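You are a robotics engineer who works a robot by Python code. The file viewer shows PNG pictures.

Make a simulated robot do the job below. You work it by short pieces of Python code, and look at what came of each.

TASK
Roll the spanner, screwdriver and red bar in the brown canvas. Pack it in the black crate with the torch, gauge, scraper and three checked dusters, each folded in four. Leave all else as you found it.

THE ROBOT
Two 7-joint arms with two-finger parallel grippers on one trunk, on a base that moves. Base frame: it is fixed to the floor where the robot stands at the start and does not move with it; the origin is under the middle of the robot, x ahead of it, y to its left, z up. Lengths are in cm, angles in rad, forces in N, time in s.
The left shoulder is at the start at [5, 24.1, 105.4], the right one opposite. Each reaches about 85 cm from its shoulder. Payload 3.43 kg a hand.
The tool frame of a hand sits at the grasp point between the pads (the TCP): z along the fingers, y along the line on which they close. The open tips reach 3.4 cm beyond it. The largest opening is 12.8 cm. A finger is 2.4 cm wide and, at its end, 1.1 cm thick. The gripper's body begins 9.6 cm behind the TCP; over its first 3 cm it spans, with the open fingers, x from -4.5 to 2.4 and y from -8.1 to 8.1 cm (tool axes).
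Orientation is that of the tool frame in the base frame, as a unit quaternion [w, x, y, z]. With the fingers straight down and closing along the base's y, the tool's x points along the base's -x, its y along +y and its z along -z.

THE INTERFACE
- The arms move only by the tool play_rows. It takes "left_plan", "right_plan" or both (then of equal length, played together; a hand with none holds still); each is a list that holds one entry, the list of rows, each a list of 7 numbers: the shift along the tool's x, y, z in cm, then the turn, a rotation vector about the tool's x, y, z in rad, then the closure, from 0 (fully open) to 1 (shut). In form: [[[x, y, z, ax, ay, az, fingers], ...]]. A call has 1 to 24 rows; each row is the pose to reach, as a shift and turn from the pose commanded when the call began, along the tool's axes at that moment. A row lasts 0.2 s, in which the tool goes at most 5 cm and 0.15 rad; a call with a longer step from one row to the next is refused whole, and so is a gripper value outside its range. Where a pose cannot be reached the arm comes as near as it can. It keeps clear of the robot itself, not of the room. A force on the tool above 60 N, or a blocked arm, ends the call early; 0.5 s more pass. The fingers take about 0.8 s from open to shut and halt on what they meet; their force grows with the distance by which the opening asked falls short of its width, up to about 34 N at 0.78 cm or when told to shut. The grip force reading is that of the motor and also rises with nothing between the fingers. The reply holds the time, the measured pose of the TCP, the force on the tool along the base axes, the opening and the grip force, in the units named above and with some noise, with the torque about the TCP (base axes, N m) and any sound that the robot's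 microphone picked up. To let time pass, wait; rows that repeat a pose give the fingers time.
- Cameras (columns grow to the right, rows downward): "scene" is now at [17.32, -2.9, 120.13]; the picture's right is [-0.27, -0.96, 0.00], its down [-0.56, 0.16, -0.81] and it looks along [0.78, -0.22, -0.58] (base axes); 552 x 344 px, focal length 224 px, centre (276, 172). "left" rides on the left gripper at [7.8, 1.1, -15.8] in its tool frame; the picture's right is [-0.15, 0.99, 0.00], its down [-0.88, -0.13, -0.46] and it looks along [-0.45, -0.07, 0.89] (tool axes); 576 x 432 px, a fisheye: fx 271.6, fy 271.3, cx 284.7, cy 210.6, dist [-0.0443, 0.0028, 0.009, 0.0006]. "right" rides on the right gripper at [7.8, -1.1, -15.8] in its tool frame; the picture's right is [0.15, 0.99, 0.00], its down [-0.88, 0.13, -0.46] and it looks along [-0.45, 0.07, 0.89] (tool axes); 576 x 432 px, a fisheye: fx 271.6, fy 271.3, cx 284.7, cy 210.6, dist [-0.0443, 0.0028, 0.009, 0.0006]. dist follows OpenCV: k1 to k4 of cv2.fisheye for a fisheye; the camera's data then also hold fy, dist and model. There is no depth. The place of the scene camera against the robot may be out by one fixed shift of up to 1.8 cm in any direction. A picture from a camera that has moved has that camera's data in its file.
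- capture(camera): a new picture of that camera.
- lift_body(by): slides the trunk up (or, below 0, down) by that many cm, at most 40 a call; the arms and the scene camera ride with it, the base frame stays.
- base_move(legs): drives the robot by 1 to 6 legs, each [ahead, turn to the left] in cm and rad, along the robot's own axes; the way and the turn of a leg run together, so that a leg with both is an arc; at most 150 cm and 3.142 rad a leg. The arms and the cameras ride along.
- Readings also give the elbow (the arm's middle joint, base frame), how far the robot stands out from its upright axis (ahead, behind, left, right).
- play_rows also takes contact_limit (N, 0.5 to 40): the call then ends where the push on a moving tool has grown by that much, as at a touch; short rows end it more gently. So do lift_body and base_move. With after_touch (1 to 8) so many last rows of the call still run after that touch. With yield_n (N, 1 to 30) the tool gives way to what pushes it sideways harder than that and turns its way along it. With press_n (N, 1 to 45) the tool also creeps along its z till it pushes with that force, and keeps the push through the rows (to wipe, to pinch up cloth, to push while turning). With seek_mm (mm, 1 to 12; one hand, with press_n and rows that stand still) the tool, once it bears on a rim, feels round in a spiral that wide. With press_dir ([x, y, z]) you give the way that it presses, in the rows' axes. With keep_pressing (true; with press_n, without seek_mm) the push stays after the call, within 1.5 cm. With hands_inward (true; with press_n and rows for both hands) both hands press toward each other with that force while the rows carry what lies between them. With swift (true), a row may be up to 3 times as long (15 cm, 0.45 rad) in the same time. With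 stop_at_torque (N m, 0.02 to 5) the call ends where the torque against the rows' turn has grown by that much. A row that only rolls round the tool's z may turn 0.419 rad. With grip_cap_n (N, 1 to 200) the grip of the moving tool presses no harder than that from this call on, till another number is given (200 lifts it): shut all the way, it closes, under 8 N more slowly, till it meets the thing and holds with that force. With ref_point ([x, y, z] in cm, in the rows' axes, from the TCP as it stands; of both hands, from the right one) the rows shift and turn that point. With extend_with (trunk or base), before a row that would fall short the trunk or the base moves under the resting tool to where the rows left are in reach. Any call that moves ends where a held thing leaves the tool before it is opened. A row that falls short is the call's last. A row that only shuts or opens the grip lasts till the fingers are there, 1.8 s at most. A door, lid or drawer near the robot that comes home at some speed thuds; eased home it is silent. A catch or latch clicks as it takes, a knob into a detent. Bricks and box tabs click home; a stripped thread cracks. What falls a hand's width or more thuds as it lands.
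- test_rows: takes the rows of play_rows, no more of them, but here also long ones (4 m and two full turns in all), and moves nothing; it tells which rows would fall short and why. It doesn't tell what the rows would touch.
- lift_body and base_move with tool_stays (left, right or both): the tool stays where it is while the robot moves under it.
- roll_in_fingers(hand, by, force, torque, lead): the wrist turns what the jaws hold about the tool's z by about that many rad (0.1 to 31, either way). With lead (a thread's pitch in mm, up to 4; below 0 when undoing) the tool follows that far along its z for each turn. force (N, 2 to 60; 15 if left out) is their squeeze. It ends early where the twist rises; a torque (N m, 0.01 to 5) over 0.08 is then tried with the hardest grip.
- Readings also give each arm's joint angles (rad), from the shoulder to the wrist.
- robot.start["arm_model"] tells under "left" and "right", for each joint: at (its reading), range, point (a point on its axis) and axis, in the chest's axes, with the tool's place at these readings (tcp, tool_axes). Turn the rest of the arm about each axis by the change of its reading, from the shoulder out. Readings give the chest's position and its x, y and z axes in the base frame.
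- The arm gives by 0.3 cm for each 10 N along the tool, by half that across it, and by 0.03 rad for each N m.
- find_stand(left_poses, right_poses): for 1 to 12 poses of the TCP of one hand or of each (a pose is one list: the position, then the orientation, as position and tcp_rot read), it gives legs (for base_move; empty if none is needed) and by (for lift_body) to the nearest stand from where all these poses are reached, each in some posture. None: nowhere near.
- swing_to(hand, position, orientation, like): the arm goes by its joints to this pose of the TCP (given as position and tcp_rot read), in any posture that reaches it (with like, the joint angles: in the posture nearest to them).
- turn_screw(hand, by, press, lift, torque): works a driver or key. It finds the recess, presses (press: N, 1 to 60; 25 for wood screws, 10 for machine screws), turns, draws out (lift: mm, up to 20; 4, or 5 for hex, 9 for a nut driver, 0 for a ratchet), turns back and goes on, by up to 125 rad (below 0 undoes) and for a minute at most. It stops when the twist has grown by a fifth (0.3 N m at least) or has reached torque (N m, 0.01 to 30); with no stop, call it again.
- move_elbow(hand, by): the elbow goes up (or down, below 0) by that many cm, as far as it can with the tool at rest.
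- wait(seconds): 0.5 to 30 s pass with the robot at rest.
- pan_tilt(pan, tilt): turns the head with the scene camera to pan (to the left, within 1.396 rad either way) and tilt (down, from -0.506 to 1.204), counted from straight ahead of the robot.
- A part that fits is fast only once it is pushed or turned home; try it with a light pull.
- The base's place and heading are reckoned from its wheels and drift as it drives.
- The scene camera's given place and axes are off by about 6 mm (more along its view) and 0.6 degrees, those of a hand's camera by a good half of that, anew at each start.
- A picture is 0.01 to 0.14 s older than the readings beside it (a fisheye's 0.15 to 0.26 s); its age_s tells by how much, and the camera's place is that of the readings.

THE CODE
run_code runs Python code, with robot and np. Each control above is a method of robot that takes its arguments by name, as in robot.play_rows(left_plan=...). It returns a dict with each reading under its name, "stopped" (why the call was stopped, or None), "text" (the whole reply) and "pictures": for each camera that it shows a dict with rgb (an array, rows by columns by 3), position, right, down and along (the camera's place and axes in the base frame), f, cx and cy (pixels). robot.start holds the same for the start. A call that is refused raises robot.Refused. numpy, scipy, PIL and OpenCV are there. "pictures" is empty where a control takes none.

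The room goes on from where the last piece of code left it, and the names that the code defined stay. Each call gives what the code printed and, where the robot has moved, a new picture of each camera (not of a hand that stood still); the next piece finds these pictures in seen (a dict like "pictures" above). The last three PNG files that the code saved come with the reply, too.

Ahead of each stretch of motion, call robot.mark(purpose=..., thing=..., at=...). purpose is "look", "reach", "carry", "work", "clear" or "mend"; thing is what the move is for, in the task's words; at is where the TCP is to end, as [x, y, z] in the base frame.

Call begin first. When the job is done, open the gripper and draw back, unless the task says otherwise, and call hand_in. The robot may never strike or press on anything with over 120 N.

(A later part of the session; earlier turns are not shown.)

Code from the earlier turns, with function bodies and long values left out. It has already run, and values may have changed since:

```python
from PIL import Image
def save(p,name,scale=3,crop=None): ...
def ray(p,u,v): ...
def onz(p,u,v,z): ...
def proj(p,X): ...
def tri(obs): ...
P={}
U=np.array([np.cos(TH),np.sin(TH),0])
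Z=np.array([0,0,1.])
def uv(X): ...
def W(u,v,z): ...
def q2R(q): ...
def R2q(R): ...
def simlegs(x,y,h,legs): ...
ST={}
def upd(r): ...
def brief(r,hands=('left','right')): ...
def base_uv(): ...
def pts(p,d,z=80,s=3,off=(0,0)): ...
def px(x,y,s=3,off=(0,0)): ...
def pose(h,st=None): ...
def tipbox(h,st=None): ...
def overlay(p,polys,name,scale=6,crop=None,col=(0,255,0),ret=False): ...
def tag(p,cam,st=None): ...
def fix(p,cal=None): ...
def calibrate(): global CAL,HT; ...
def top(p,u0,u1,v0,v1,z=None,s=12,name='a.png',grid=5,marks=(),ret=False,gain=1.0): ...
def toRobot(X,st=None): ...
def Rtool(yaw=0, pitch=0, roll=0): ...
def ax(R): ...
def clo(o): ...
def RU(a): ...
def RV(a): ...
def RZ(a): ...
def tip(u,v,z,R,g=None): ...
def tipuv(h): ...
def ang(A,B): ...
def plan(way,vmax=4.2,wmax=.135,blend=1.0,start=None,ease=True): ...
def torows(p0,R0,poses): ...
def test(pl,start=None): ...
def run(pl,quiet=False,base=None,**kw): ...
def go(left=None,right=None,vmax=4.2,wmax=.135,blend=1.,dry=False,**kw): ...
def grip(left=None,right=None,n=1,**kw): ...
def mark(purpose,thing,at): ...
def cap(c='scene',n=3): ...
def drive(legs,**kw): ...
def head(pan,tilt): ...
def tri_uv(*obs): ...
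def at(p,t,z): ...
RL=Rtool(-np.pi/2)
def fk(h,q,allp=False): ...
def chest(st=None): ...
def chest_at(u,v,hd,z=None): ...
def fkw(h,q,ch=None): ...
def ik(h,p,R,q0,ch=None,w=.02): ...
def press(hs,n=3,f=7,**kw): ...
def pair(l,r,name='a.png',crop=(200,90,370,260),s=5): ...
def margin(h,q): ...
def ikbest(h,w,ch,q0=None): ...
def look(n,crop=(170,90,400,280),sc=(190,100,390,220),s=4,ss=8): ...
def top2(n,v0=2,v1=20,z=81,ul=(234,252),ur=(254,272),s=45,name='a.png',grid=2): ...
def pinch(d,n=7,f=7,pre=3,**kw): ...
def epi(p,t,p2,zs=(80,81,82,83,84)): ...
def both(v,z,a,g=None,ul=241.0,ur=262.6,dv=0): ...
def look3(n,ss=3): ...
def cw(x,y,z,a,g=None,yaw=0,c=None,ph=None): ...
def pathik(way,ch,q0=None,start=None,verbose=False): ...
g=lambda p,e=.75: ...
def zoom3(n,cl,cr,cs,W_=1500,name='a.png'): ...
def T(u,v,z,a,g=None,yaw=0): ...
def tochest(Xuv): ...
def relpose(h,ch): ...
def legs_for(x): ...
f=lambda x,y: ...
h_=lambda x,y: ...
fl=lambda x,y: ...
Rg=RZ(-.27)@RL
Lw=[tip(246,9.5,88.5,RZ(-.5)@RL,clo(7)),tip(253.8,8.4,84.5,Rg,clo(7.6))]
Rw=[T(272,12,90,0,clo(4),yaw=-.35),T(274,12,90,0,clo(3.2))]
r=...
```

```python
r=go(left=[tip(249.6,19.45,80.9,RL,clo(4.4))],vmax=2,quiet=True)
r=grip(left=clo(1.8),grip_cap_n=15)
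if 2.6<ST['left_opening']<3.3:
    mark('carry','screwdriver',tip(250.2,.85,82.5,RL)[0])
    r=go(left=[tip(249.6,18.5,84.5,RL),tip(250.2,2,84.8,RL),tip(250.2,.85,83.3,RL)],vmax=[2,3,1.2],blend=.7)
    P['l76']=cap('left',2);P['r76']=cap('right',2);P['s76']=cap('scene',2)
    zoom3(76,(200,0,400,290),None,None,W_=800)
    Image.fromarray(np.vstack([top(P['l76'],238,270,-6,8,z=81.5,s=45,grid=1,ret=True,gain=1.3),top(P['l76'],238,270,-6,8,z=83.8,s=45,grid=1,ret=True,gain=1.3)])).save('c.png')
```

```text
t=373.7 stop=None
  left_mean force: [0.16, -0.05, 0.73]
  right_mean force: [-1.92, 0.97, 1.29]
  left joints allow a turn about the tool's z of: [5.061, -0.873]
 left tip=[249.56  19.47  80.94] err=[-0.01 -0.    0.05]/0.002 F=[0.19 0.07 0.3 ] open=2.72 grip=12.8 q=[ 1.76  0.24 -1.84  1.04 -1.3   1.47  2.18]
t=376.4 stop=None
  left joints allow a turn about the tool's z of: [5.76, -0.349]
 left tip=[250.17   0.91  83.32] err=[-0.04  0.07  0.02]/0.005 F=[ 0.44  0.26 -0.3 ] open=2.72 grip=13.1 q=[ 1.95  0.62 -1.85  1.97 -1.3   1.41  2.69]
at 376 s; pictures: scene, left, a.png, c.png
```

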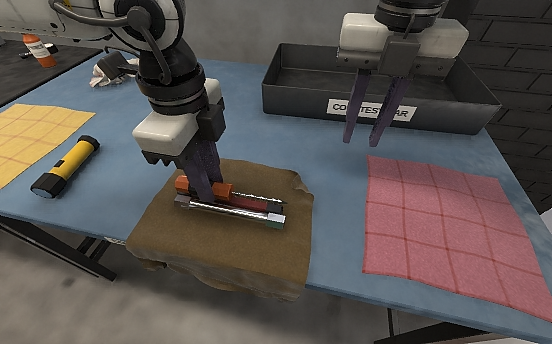

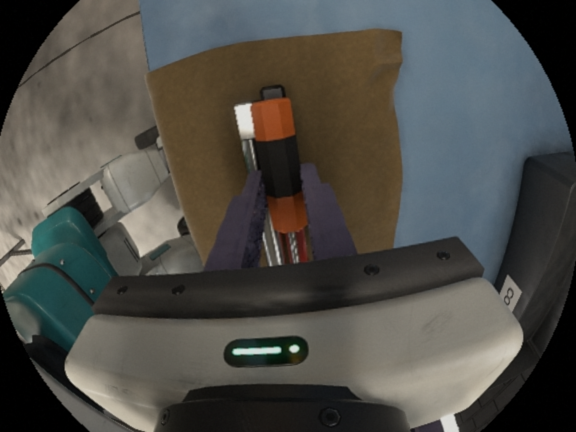

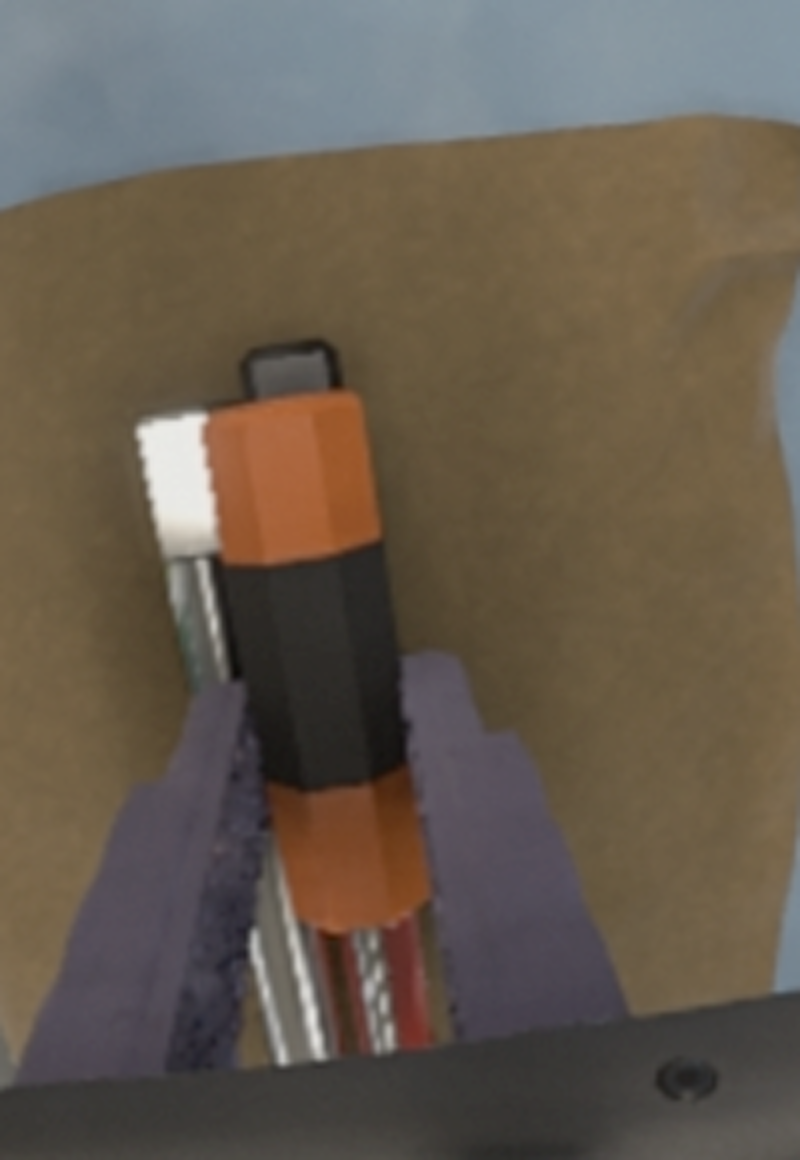

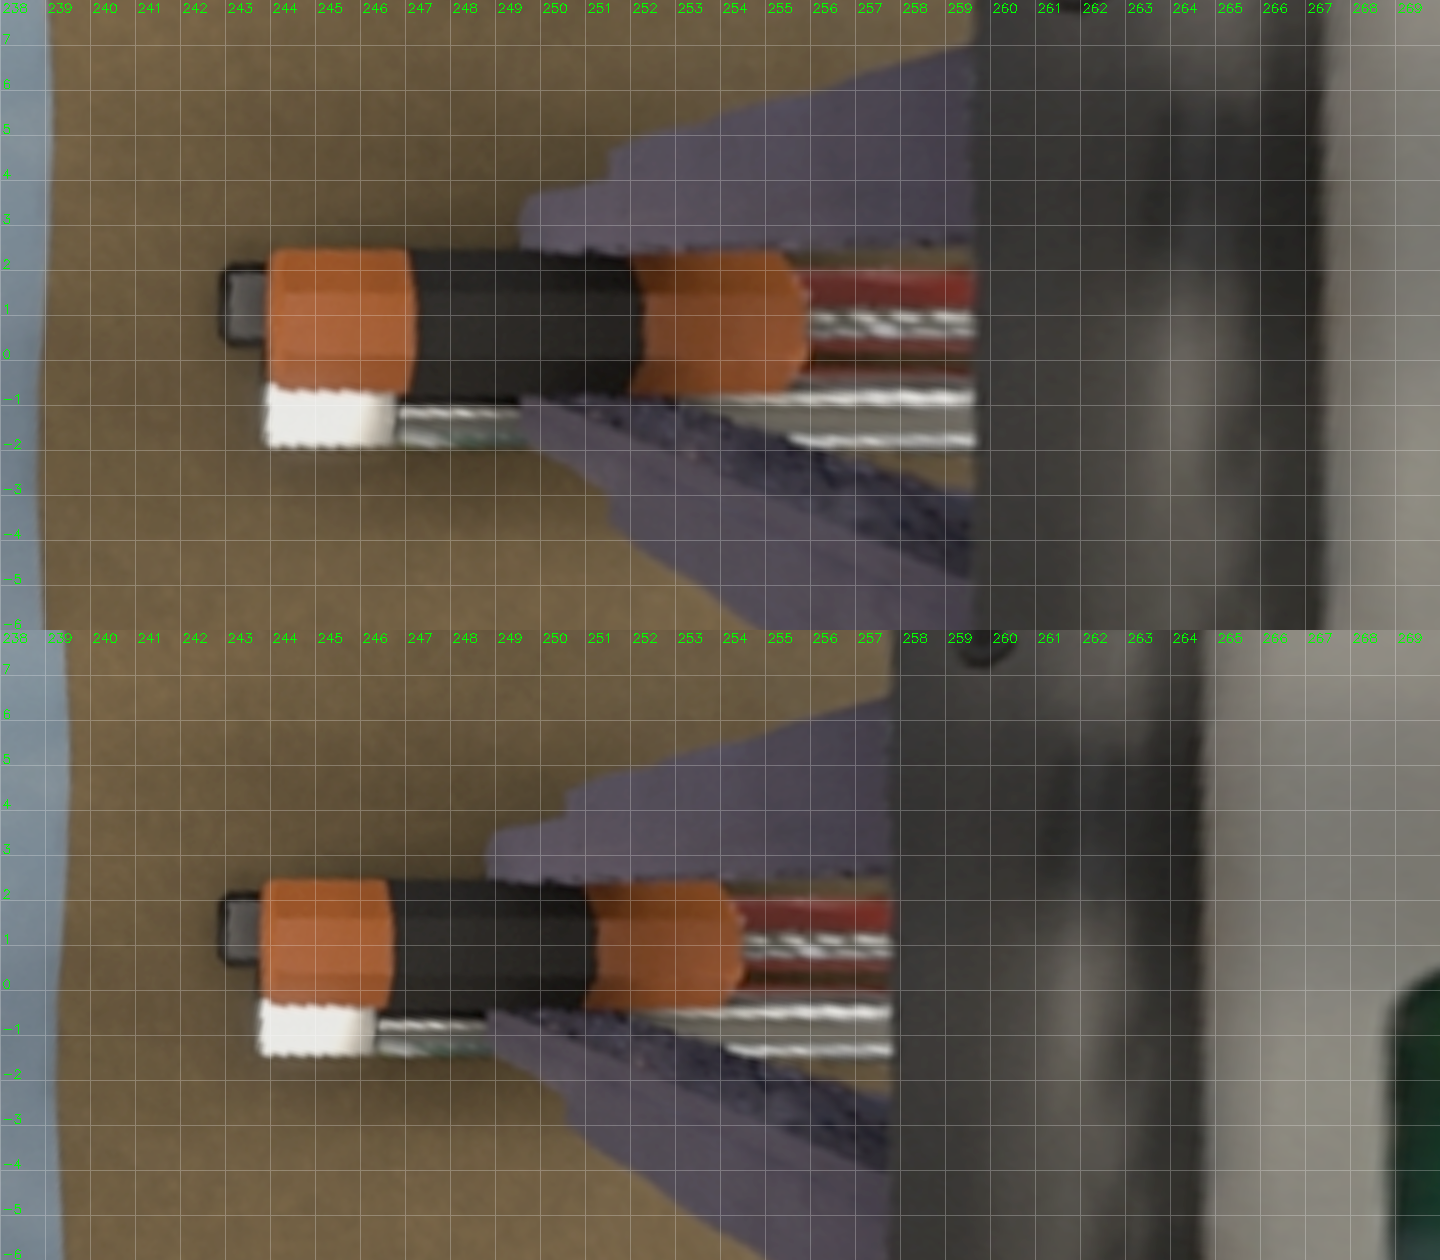

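```python
r=go(left=[tip(250.2,.85,82.45,RL)],vmax=.6,quiet=True)
mark('reach','brown canvas',T(242.6,11,84,0)[0])
p,R=pose('left')
r=run({'left':[(p,R,clo(3.6)),(p+Z*.2,R,clo(4.2)),(p+Z*1.2,R,clo(4.2)),(p+Z*3,R,clo(4.2)),(p+Z*4,R,clo(4.2))]},quiet=True)
r=go(left=[T(246,6.5,87,0,clo(3.4),yaw=.8),T(242.6,11,84,0,clo(3.2))],right=[T(269,11.5,88,0),T(261.2,10.9,84,0,clo(3.2))],wmax=.145)
look3(77)
top2(77,v0=-2,v1=16,z=80.2,ul=(235,253),ur=(253,271),name='c.png')
```

```text
t=382.3 stop=None
  left joints allow a turn about the tool's z of: [3.665, -2.269]
  right joints allow a turn about the tool's z of: [1.745, -4.363]
 left tip=[242.62  10.95  83.96] err=[ 0.04 -0.05 -0.04]/0.006 F=[ 1.49 -0.31  0.1 ] open=3.12 grip=0.0 q=[ 1.8   0.62 -1.73  1.53 -1.39  1.56  0.74]
 right tip=[261.25  10.84  83.96] err=[ 0.05 -0.06 -0.04]/0.002 F=[-1.35 -0.38  1.2 ] open=3.24 grip=0.0 q=[ 1.83  0.15 -1.75  1.37 -1.29  1.49  1.34]
at 382 s; pictures: scene, right, left, b.png, a.png, c.png
```

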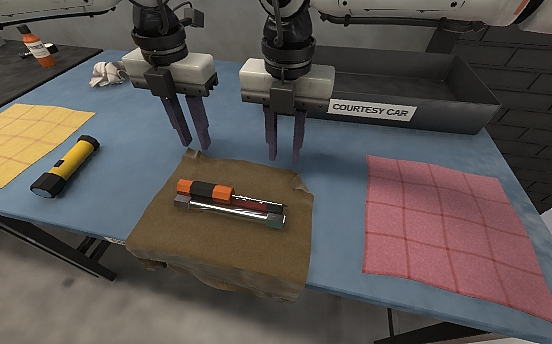

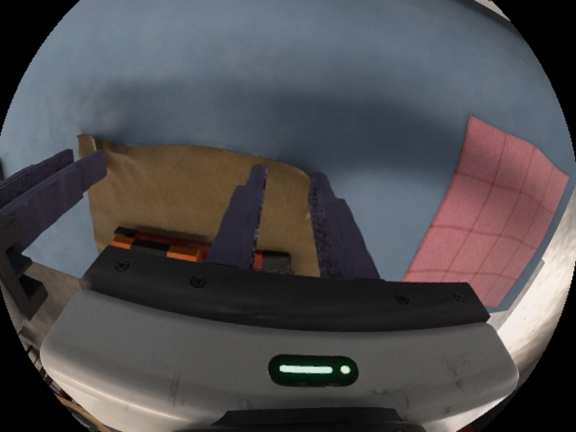

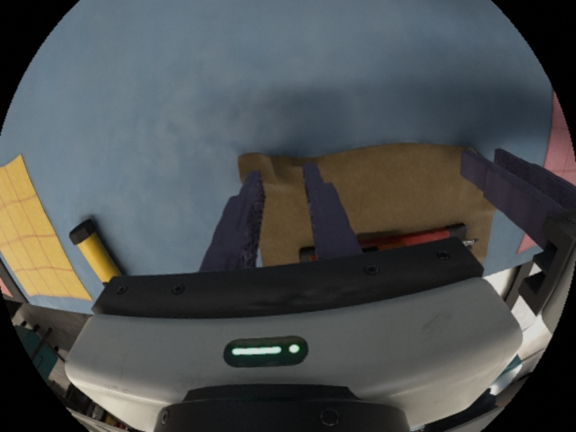

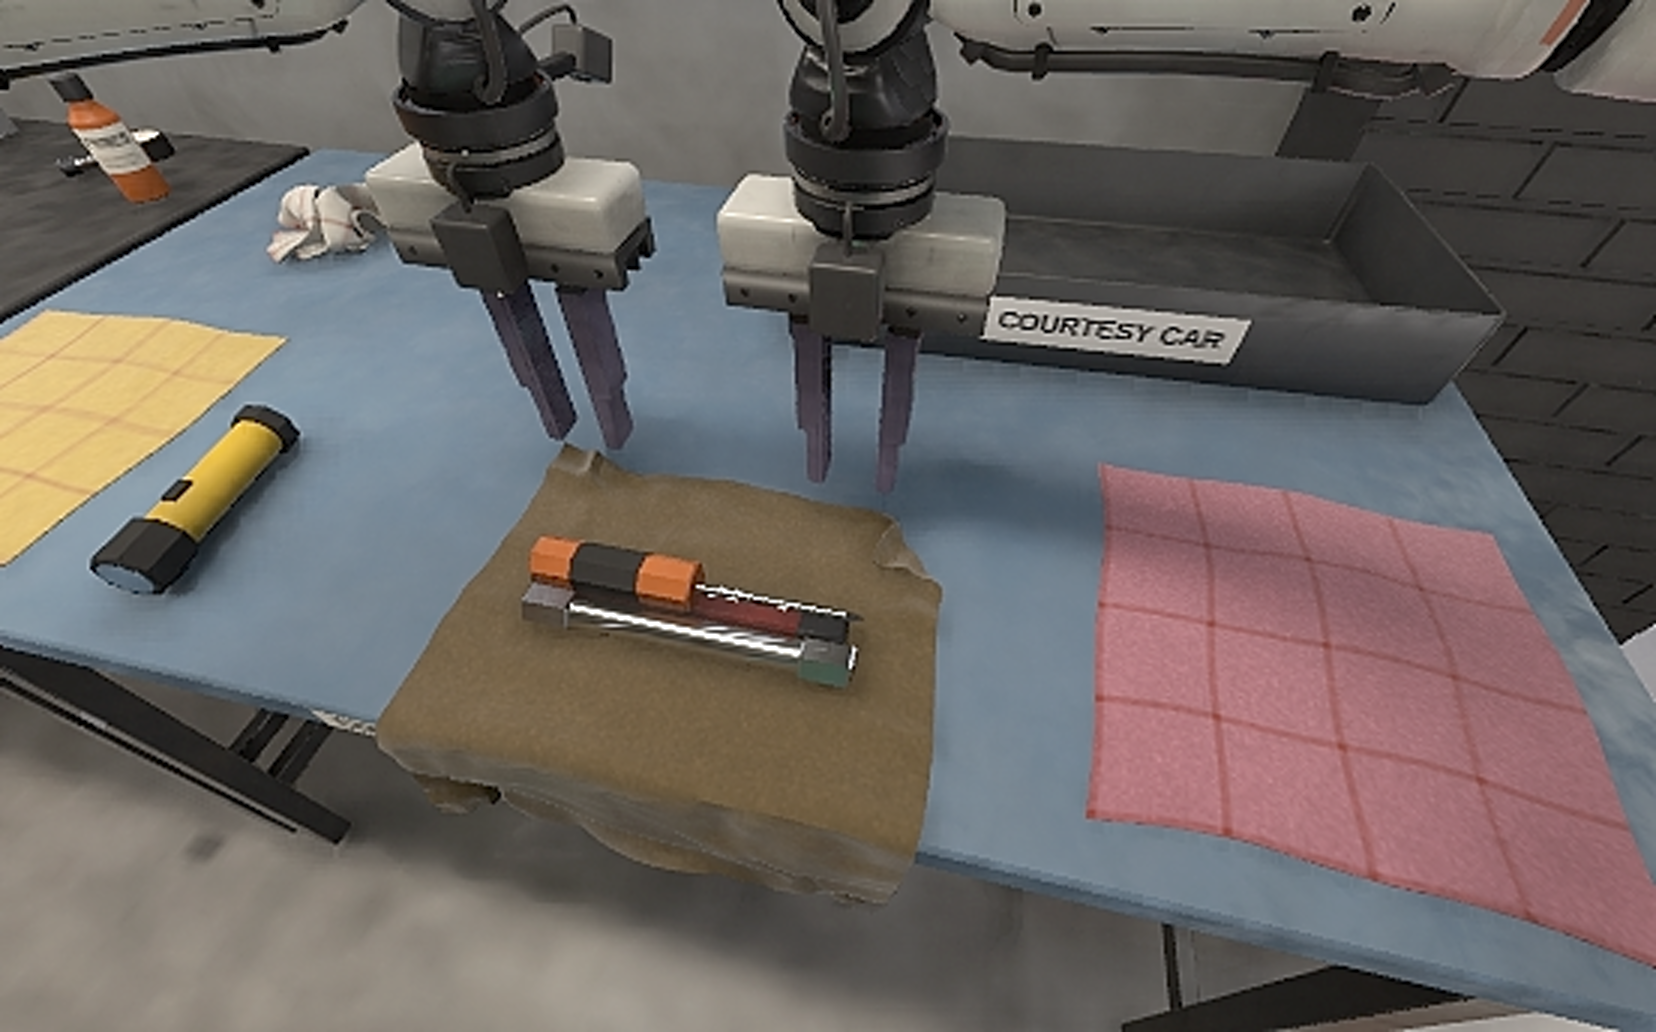

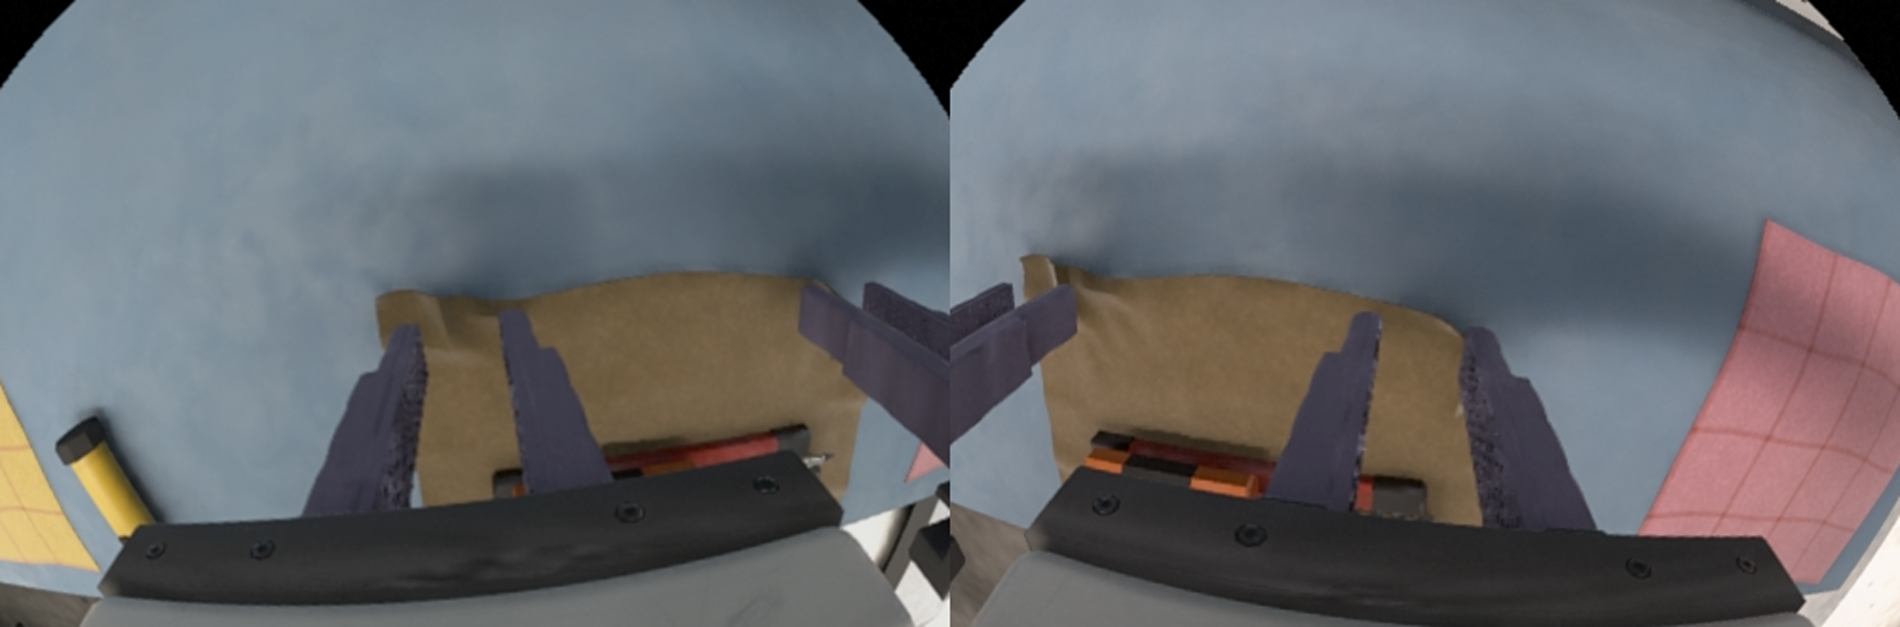

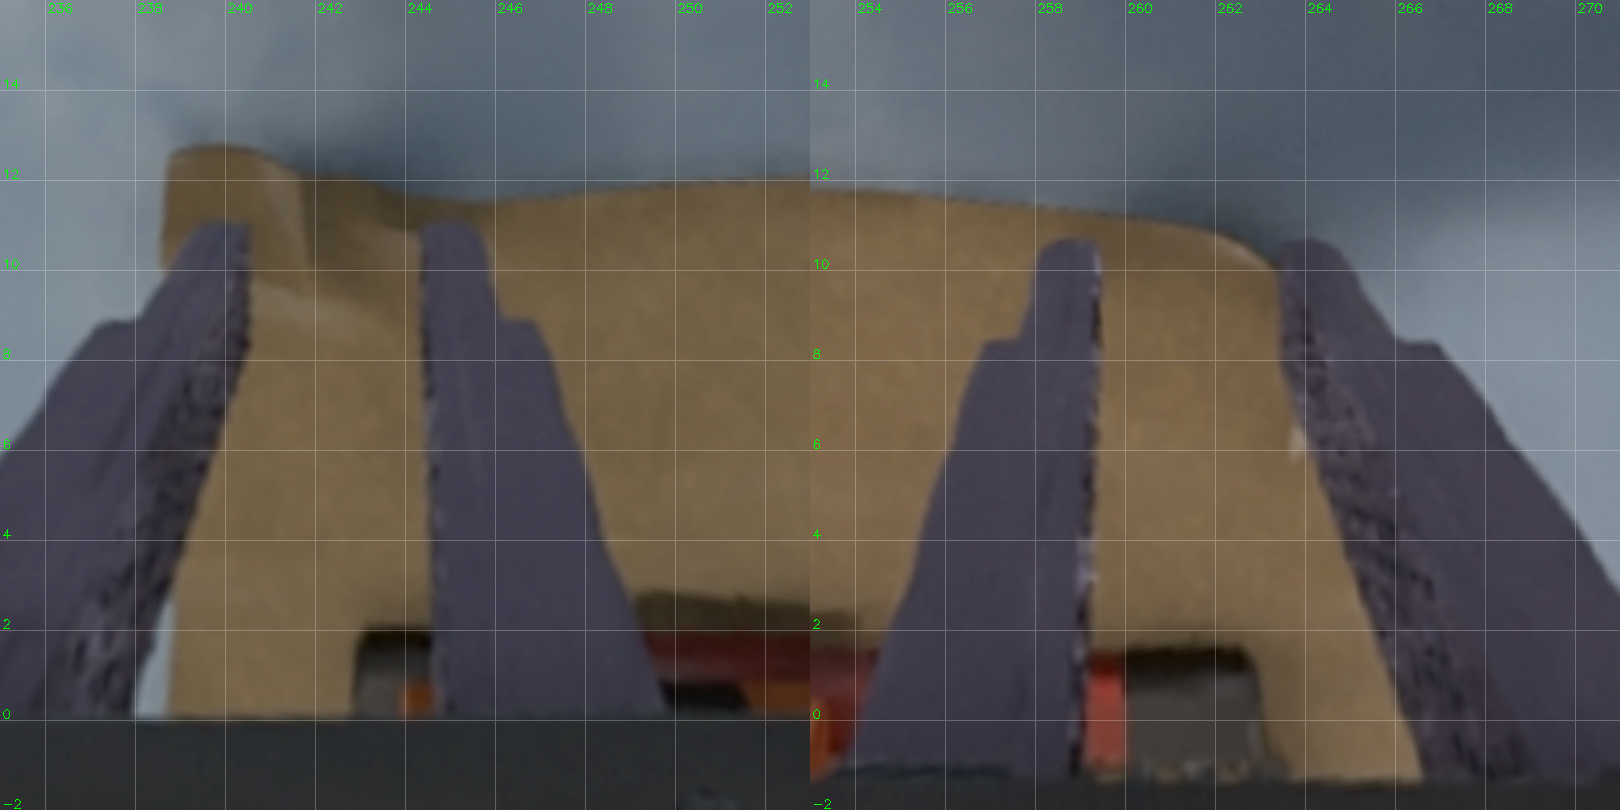

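```python
v0=17.3
def seqs(aL,aR):
    Ld=[T(242.9,12.5,81,0),T(242.9,v0+9.6,81.2,.25)];Rd=[T(260.1,11.6,81,0),T(260.1,v0+8.9,81.2,.25)]
    Lf=[T(242.9,v0+7.2,85,.55),T(242.9,v0+2.5,88.4,.75),T(242.9,v0-1.6,87.6,aL-.15),T(242.9,v0-3.2,84.7,aL)]
    Rf=[T(260.1,v0+6.7,84.8,.55),T(260.1,v0+2.2,88,.75),T(260.1,v0-1.7,87.2,aR-.15),T(260.1,v0-3.4,84.5,aR)]
    Lr=[T(242.9,v0-7,84,aL-.15,clo(2.6)),T(242.5,v0-11,84.3,.6),T(242,-3,86,.05,clo(3.2))];Rr=[T(260.3,v0-7,84,aR-.15,clo(2.6)),T(262,v0-11,84.3,.6),T(264.5,-3,86,.05,clo(3.2))]
    return Ld,Rd,Lf,Rf,Lr,Rr
for aL,aR in((1.25,1.25),(1.1,1.2)):
    Ld,Rd,Lf,Rf,Lr,Rr=seqs(aL,aR)
    r=go(left=Ld+Lf+Lr,right=Rd+Rf+Rr,dry=True)
```

```text
22 rows; left hand would fall short: row 12, 13 (row 12: joint 5 at its end (1 is at the shoulder); short by 2.8 cm and 0.087 rad; another posture of the arm reaches the last pose; with extend_with the robot looks for a place from which the rows are in reach)
22 rows; every row is in reach
at 382 s; pictures: scene
```

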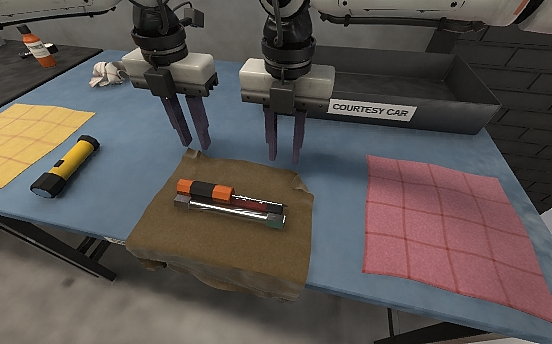

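```python
print(tipuv('left'),tipuv('right'),base_uv())
for nm,s in (('Ld',Ld),('Rd',Rd),('Lf',Lf),('Rf',Rf),('Lr',Lr),('Rr',Rr)):
    print(nm,len(s)); 
    for w in s: 
        p,R=w[0],w[1]; print('  ',np.round(uv(p+3.4*R[:,2]),2), np.round(R[:,2],2), w[2:])
look3(78)
```

```text
[242.62  10.95  83.96] [261.25  10.84  83.96] [269.16 -36.35   1.73]
Ld 2
   [242.9  12.5  81. ] [ 0.  0. -1.] (None,)
   [242.9  26.9  81.2] [ 0.08  0.23 -0.97] (None,)
Rd 2
   [260.1  11.6  81. ] [ 0.  0. -1.] (None,)
   [260.1  26.2  81.2] [ 0.08  0.23 -0.97] (None,)
Lf 4
   [242.9  24.5  85. ] [ 0.18  0.49 -0.85] (None,)
   [242.9  19.8  88.4] [ 0.23  0.64 -0.73] (None,)
   [242.9  15.7  87.6] [ 0.28  0.76 -0.58] (None,)
   [242.9  14.1  84.7] [ 0.3   0.84 -0.45] (None,)
Rf 4
   [260.1  24.   84.8] [ 0.18  0.49 -0.85] (None,)
   [260.1  19.5  88. ] [ 0.23  0.64 -0.73] (None,)
   [260.1  15.6  87.2] [ 0.29  0.82 -0.5 ] (None,)
   [260.1  13.9  84.5] [ 0.32  0.88 -0.36] (None,)
Lr 3
   [242.9  10.3  84. ] [ 0.28  0.76 -0.58] (0.796875,)
   [242.5   6.3  84.3] [ 0.19  0.53 -0.83] (None,)
   [242.  -3.  86.] [ 0.02  0.05 -1.  ] (0.75,)
Rr 3
   [260.3  10.3  84. ] [ 0.29  0.82 -0.5 ] (0.796875,)
   [262.    6.3  84.3] [ 0.19  0.53 -0.83] (None,)
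   [264.5  -3.   86. ] [ 0.02  0.05 -1.  ] (0.75,)
at 382 s; pictures: b.png, a.png
```

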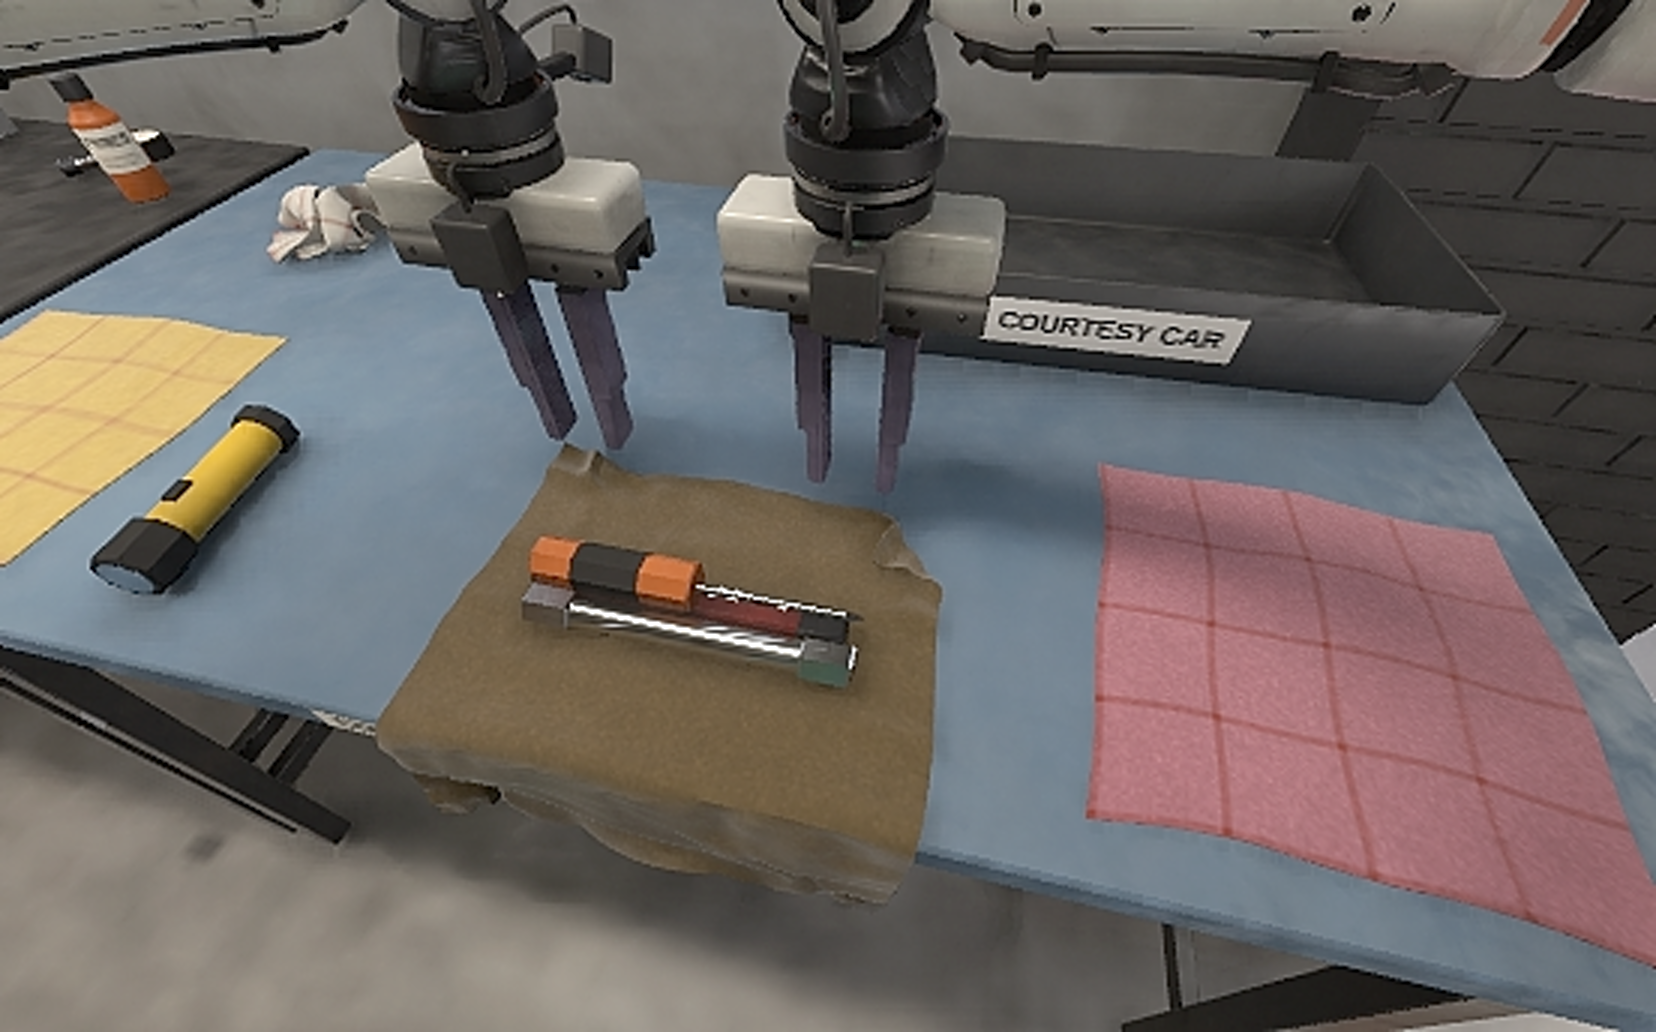

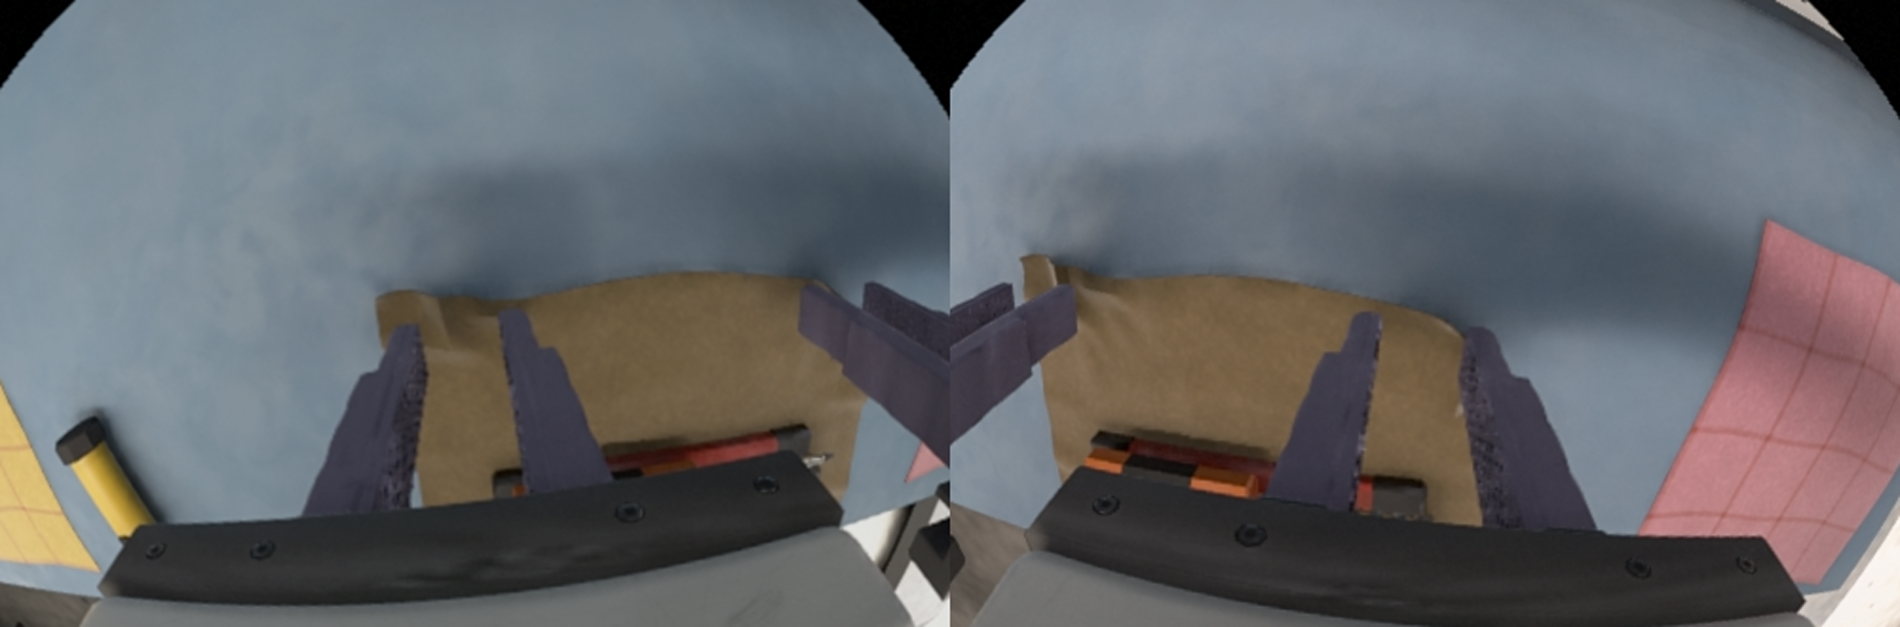

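```python
mark('reach','brown canvas',W(242,11.5,83.8))
r=go(left=[T(242.0,11.5,80.4,0)],right=[T(261.0,10.6,80.4,0)],vmax=2.0)
mark('work','brown canvas',W(242.9,11.5,83.6))
r=pinch({'left':U*.9,'right':-U*.9},grip_cap_n=30)
look3(79)
```

```text
t=383.6 stop=None
  left joints allow a turn about the tool's z of: [3.665, -2.269]
  right joints allow a turn about the tool's z of: [2.094, -4.363]
 left tip=[241.99  11.53  80.34] err=[-0.02  0.05 -0.06]/0.008 F=[0.4  0.36 0.3 ] open=3.12 grip=0.1 q=[ 1.75  0.62 -1.78  1.51 -1.41  1.49  0.7 ]
 right tip=[260.99  10.58  80.42] err=[-0.01 -0.01  0.02]/0.002 F=[-2.15 -1.1   4.  ] open=3.24 grip=0.1 q=[ 1.78  0.14 -1.79  1.39 -1.33  1.43  1.36]
t=386.3 stop=None
  left_mean force: [-1.07, 0.81, 6.83]
  right_mean force: [0.13, -2.23, 6.76]
  left joints allow a turn about the tool's z of: [3.665, -2.269]
  right joints allow a turn about the tool's z of: [1.92, -4.363]
 left tip=[242.84  11.53  80.16] err=[-0.04 -0.03 -0.18]/0.010 F=[-1.34  0.47  6.5 ] open=0.24 grip=34.3 q=[ 1.75  0.61 -1.77  1.52 -1.42  1.48  0.73]
 right tip=[260.12  10.63  80.16] err=[ 0.02  0.01 -0.26]/0.011 F=[ 1.06 -1.74  8.4 ] open=0.20 grip=33.4 q=[ 1.77  0.11 -1.79  1.36 -1.34  1.43  1.37]
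at 386 s; pictures: scene, right, left, b.png, a.png
```

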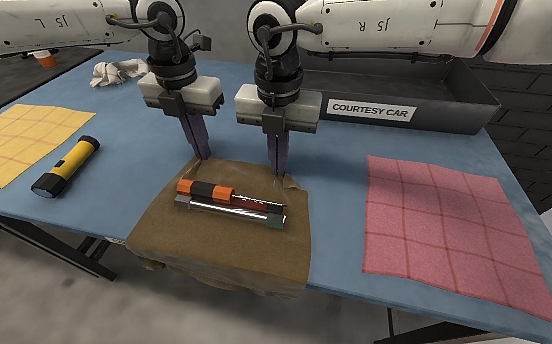

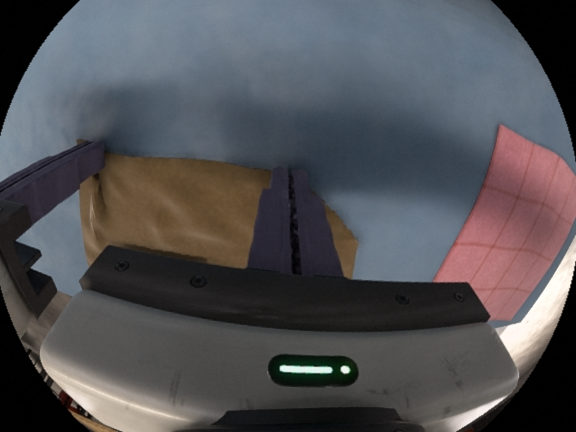

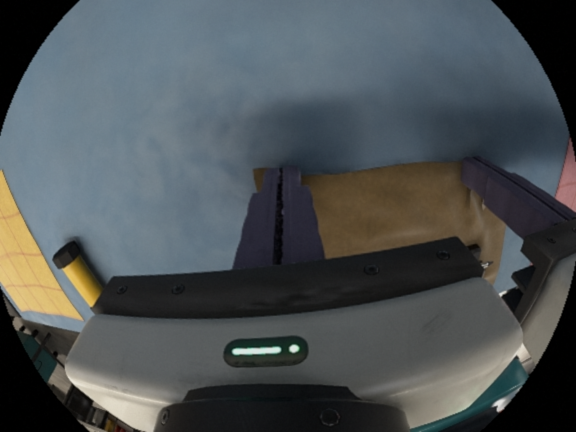

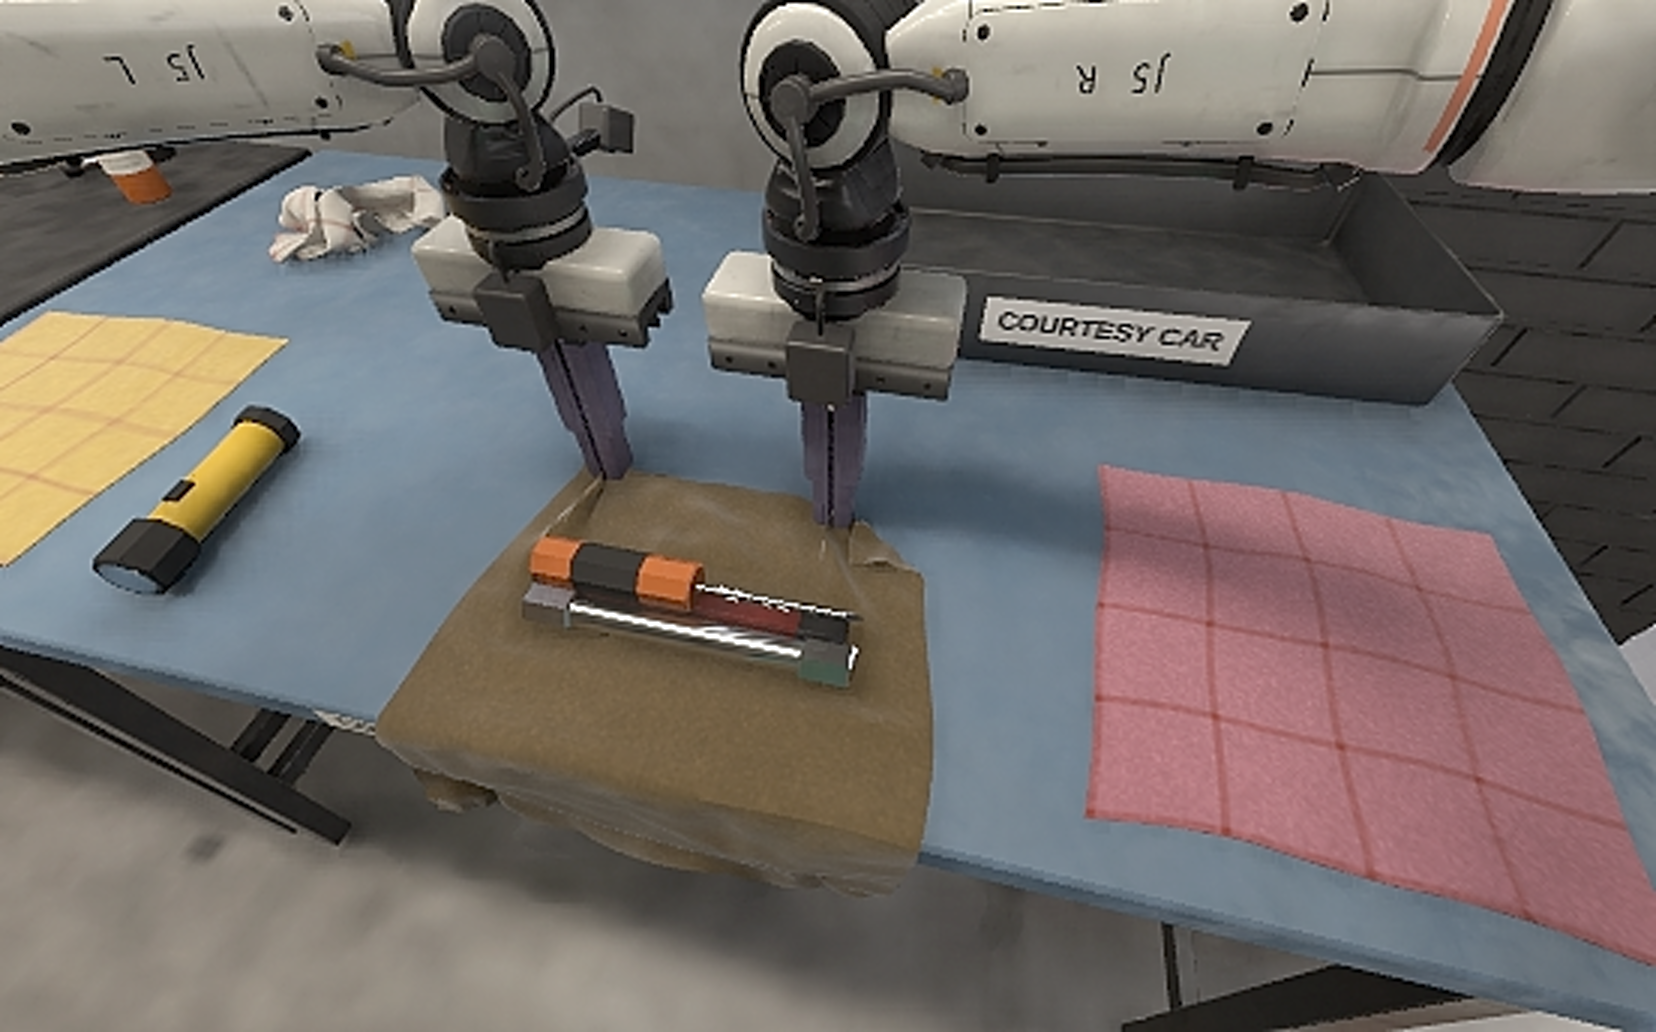

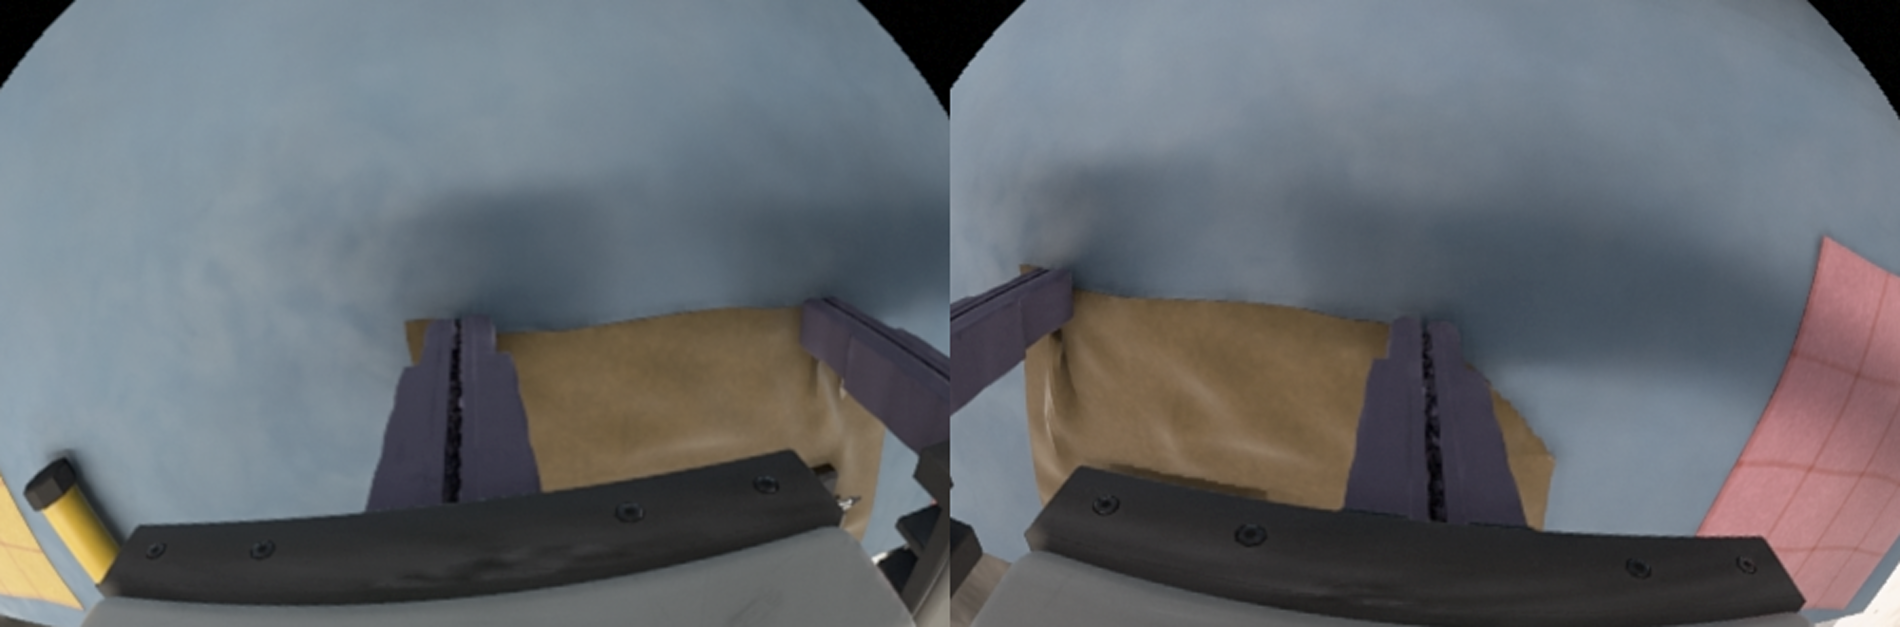

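```python
mark('work','brown canvas',W(242.9,26,84.5))
r=go(left=Ld,right=Rd,vmax=1.6)
look3(80)
```

```text
t=388.9 stop=None
  left joints allow a turn about the tool's z of: [3.491, -2.443]
  right joints allow a turn about the tool's z of: [1.92, -4.014]
 left tip=[242.94  26.83  80.73] err=[ 0.02 -0.05 -0.46]/0.008 F=[0.91 0.12 1.4 ] open=0.24 grip=33.8 q=[ 1.68  0.35 -1.73  0.98 -1.53  1.3   0.48]
 right tip=[259.99  26.15  80.74] err=[-0.12 -0.03 -0.45]/0.007 F=[-2.03 -1.16  1.7 ] open=0.20 grip=33.8 q=[ 1.72 -0.04 -1.84  0.84 -1.49  1.34  1.03]
at 389 s; pictures: scene, right, left, b.png, a.png
```

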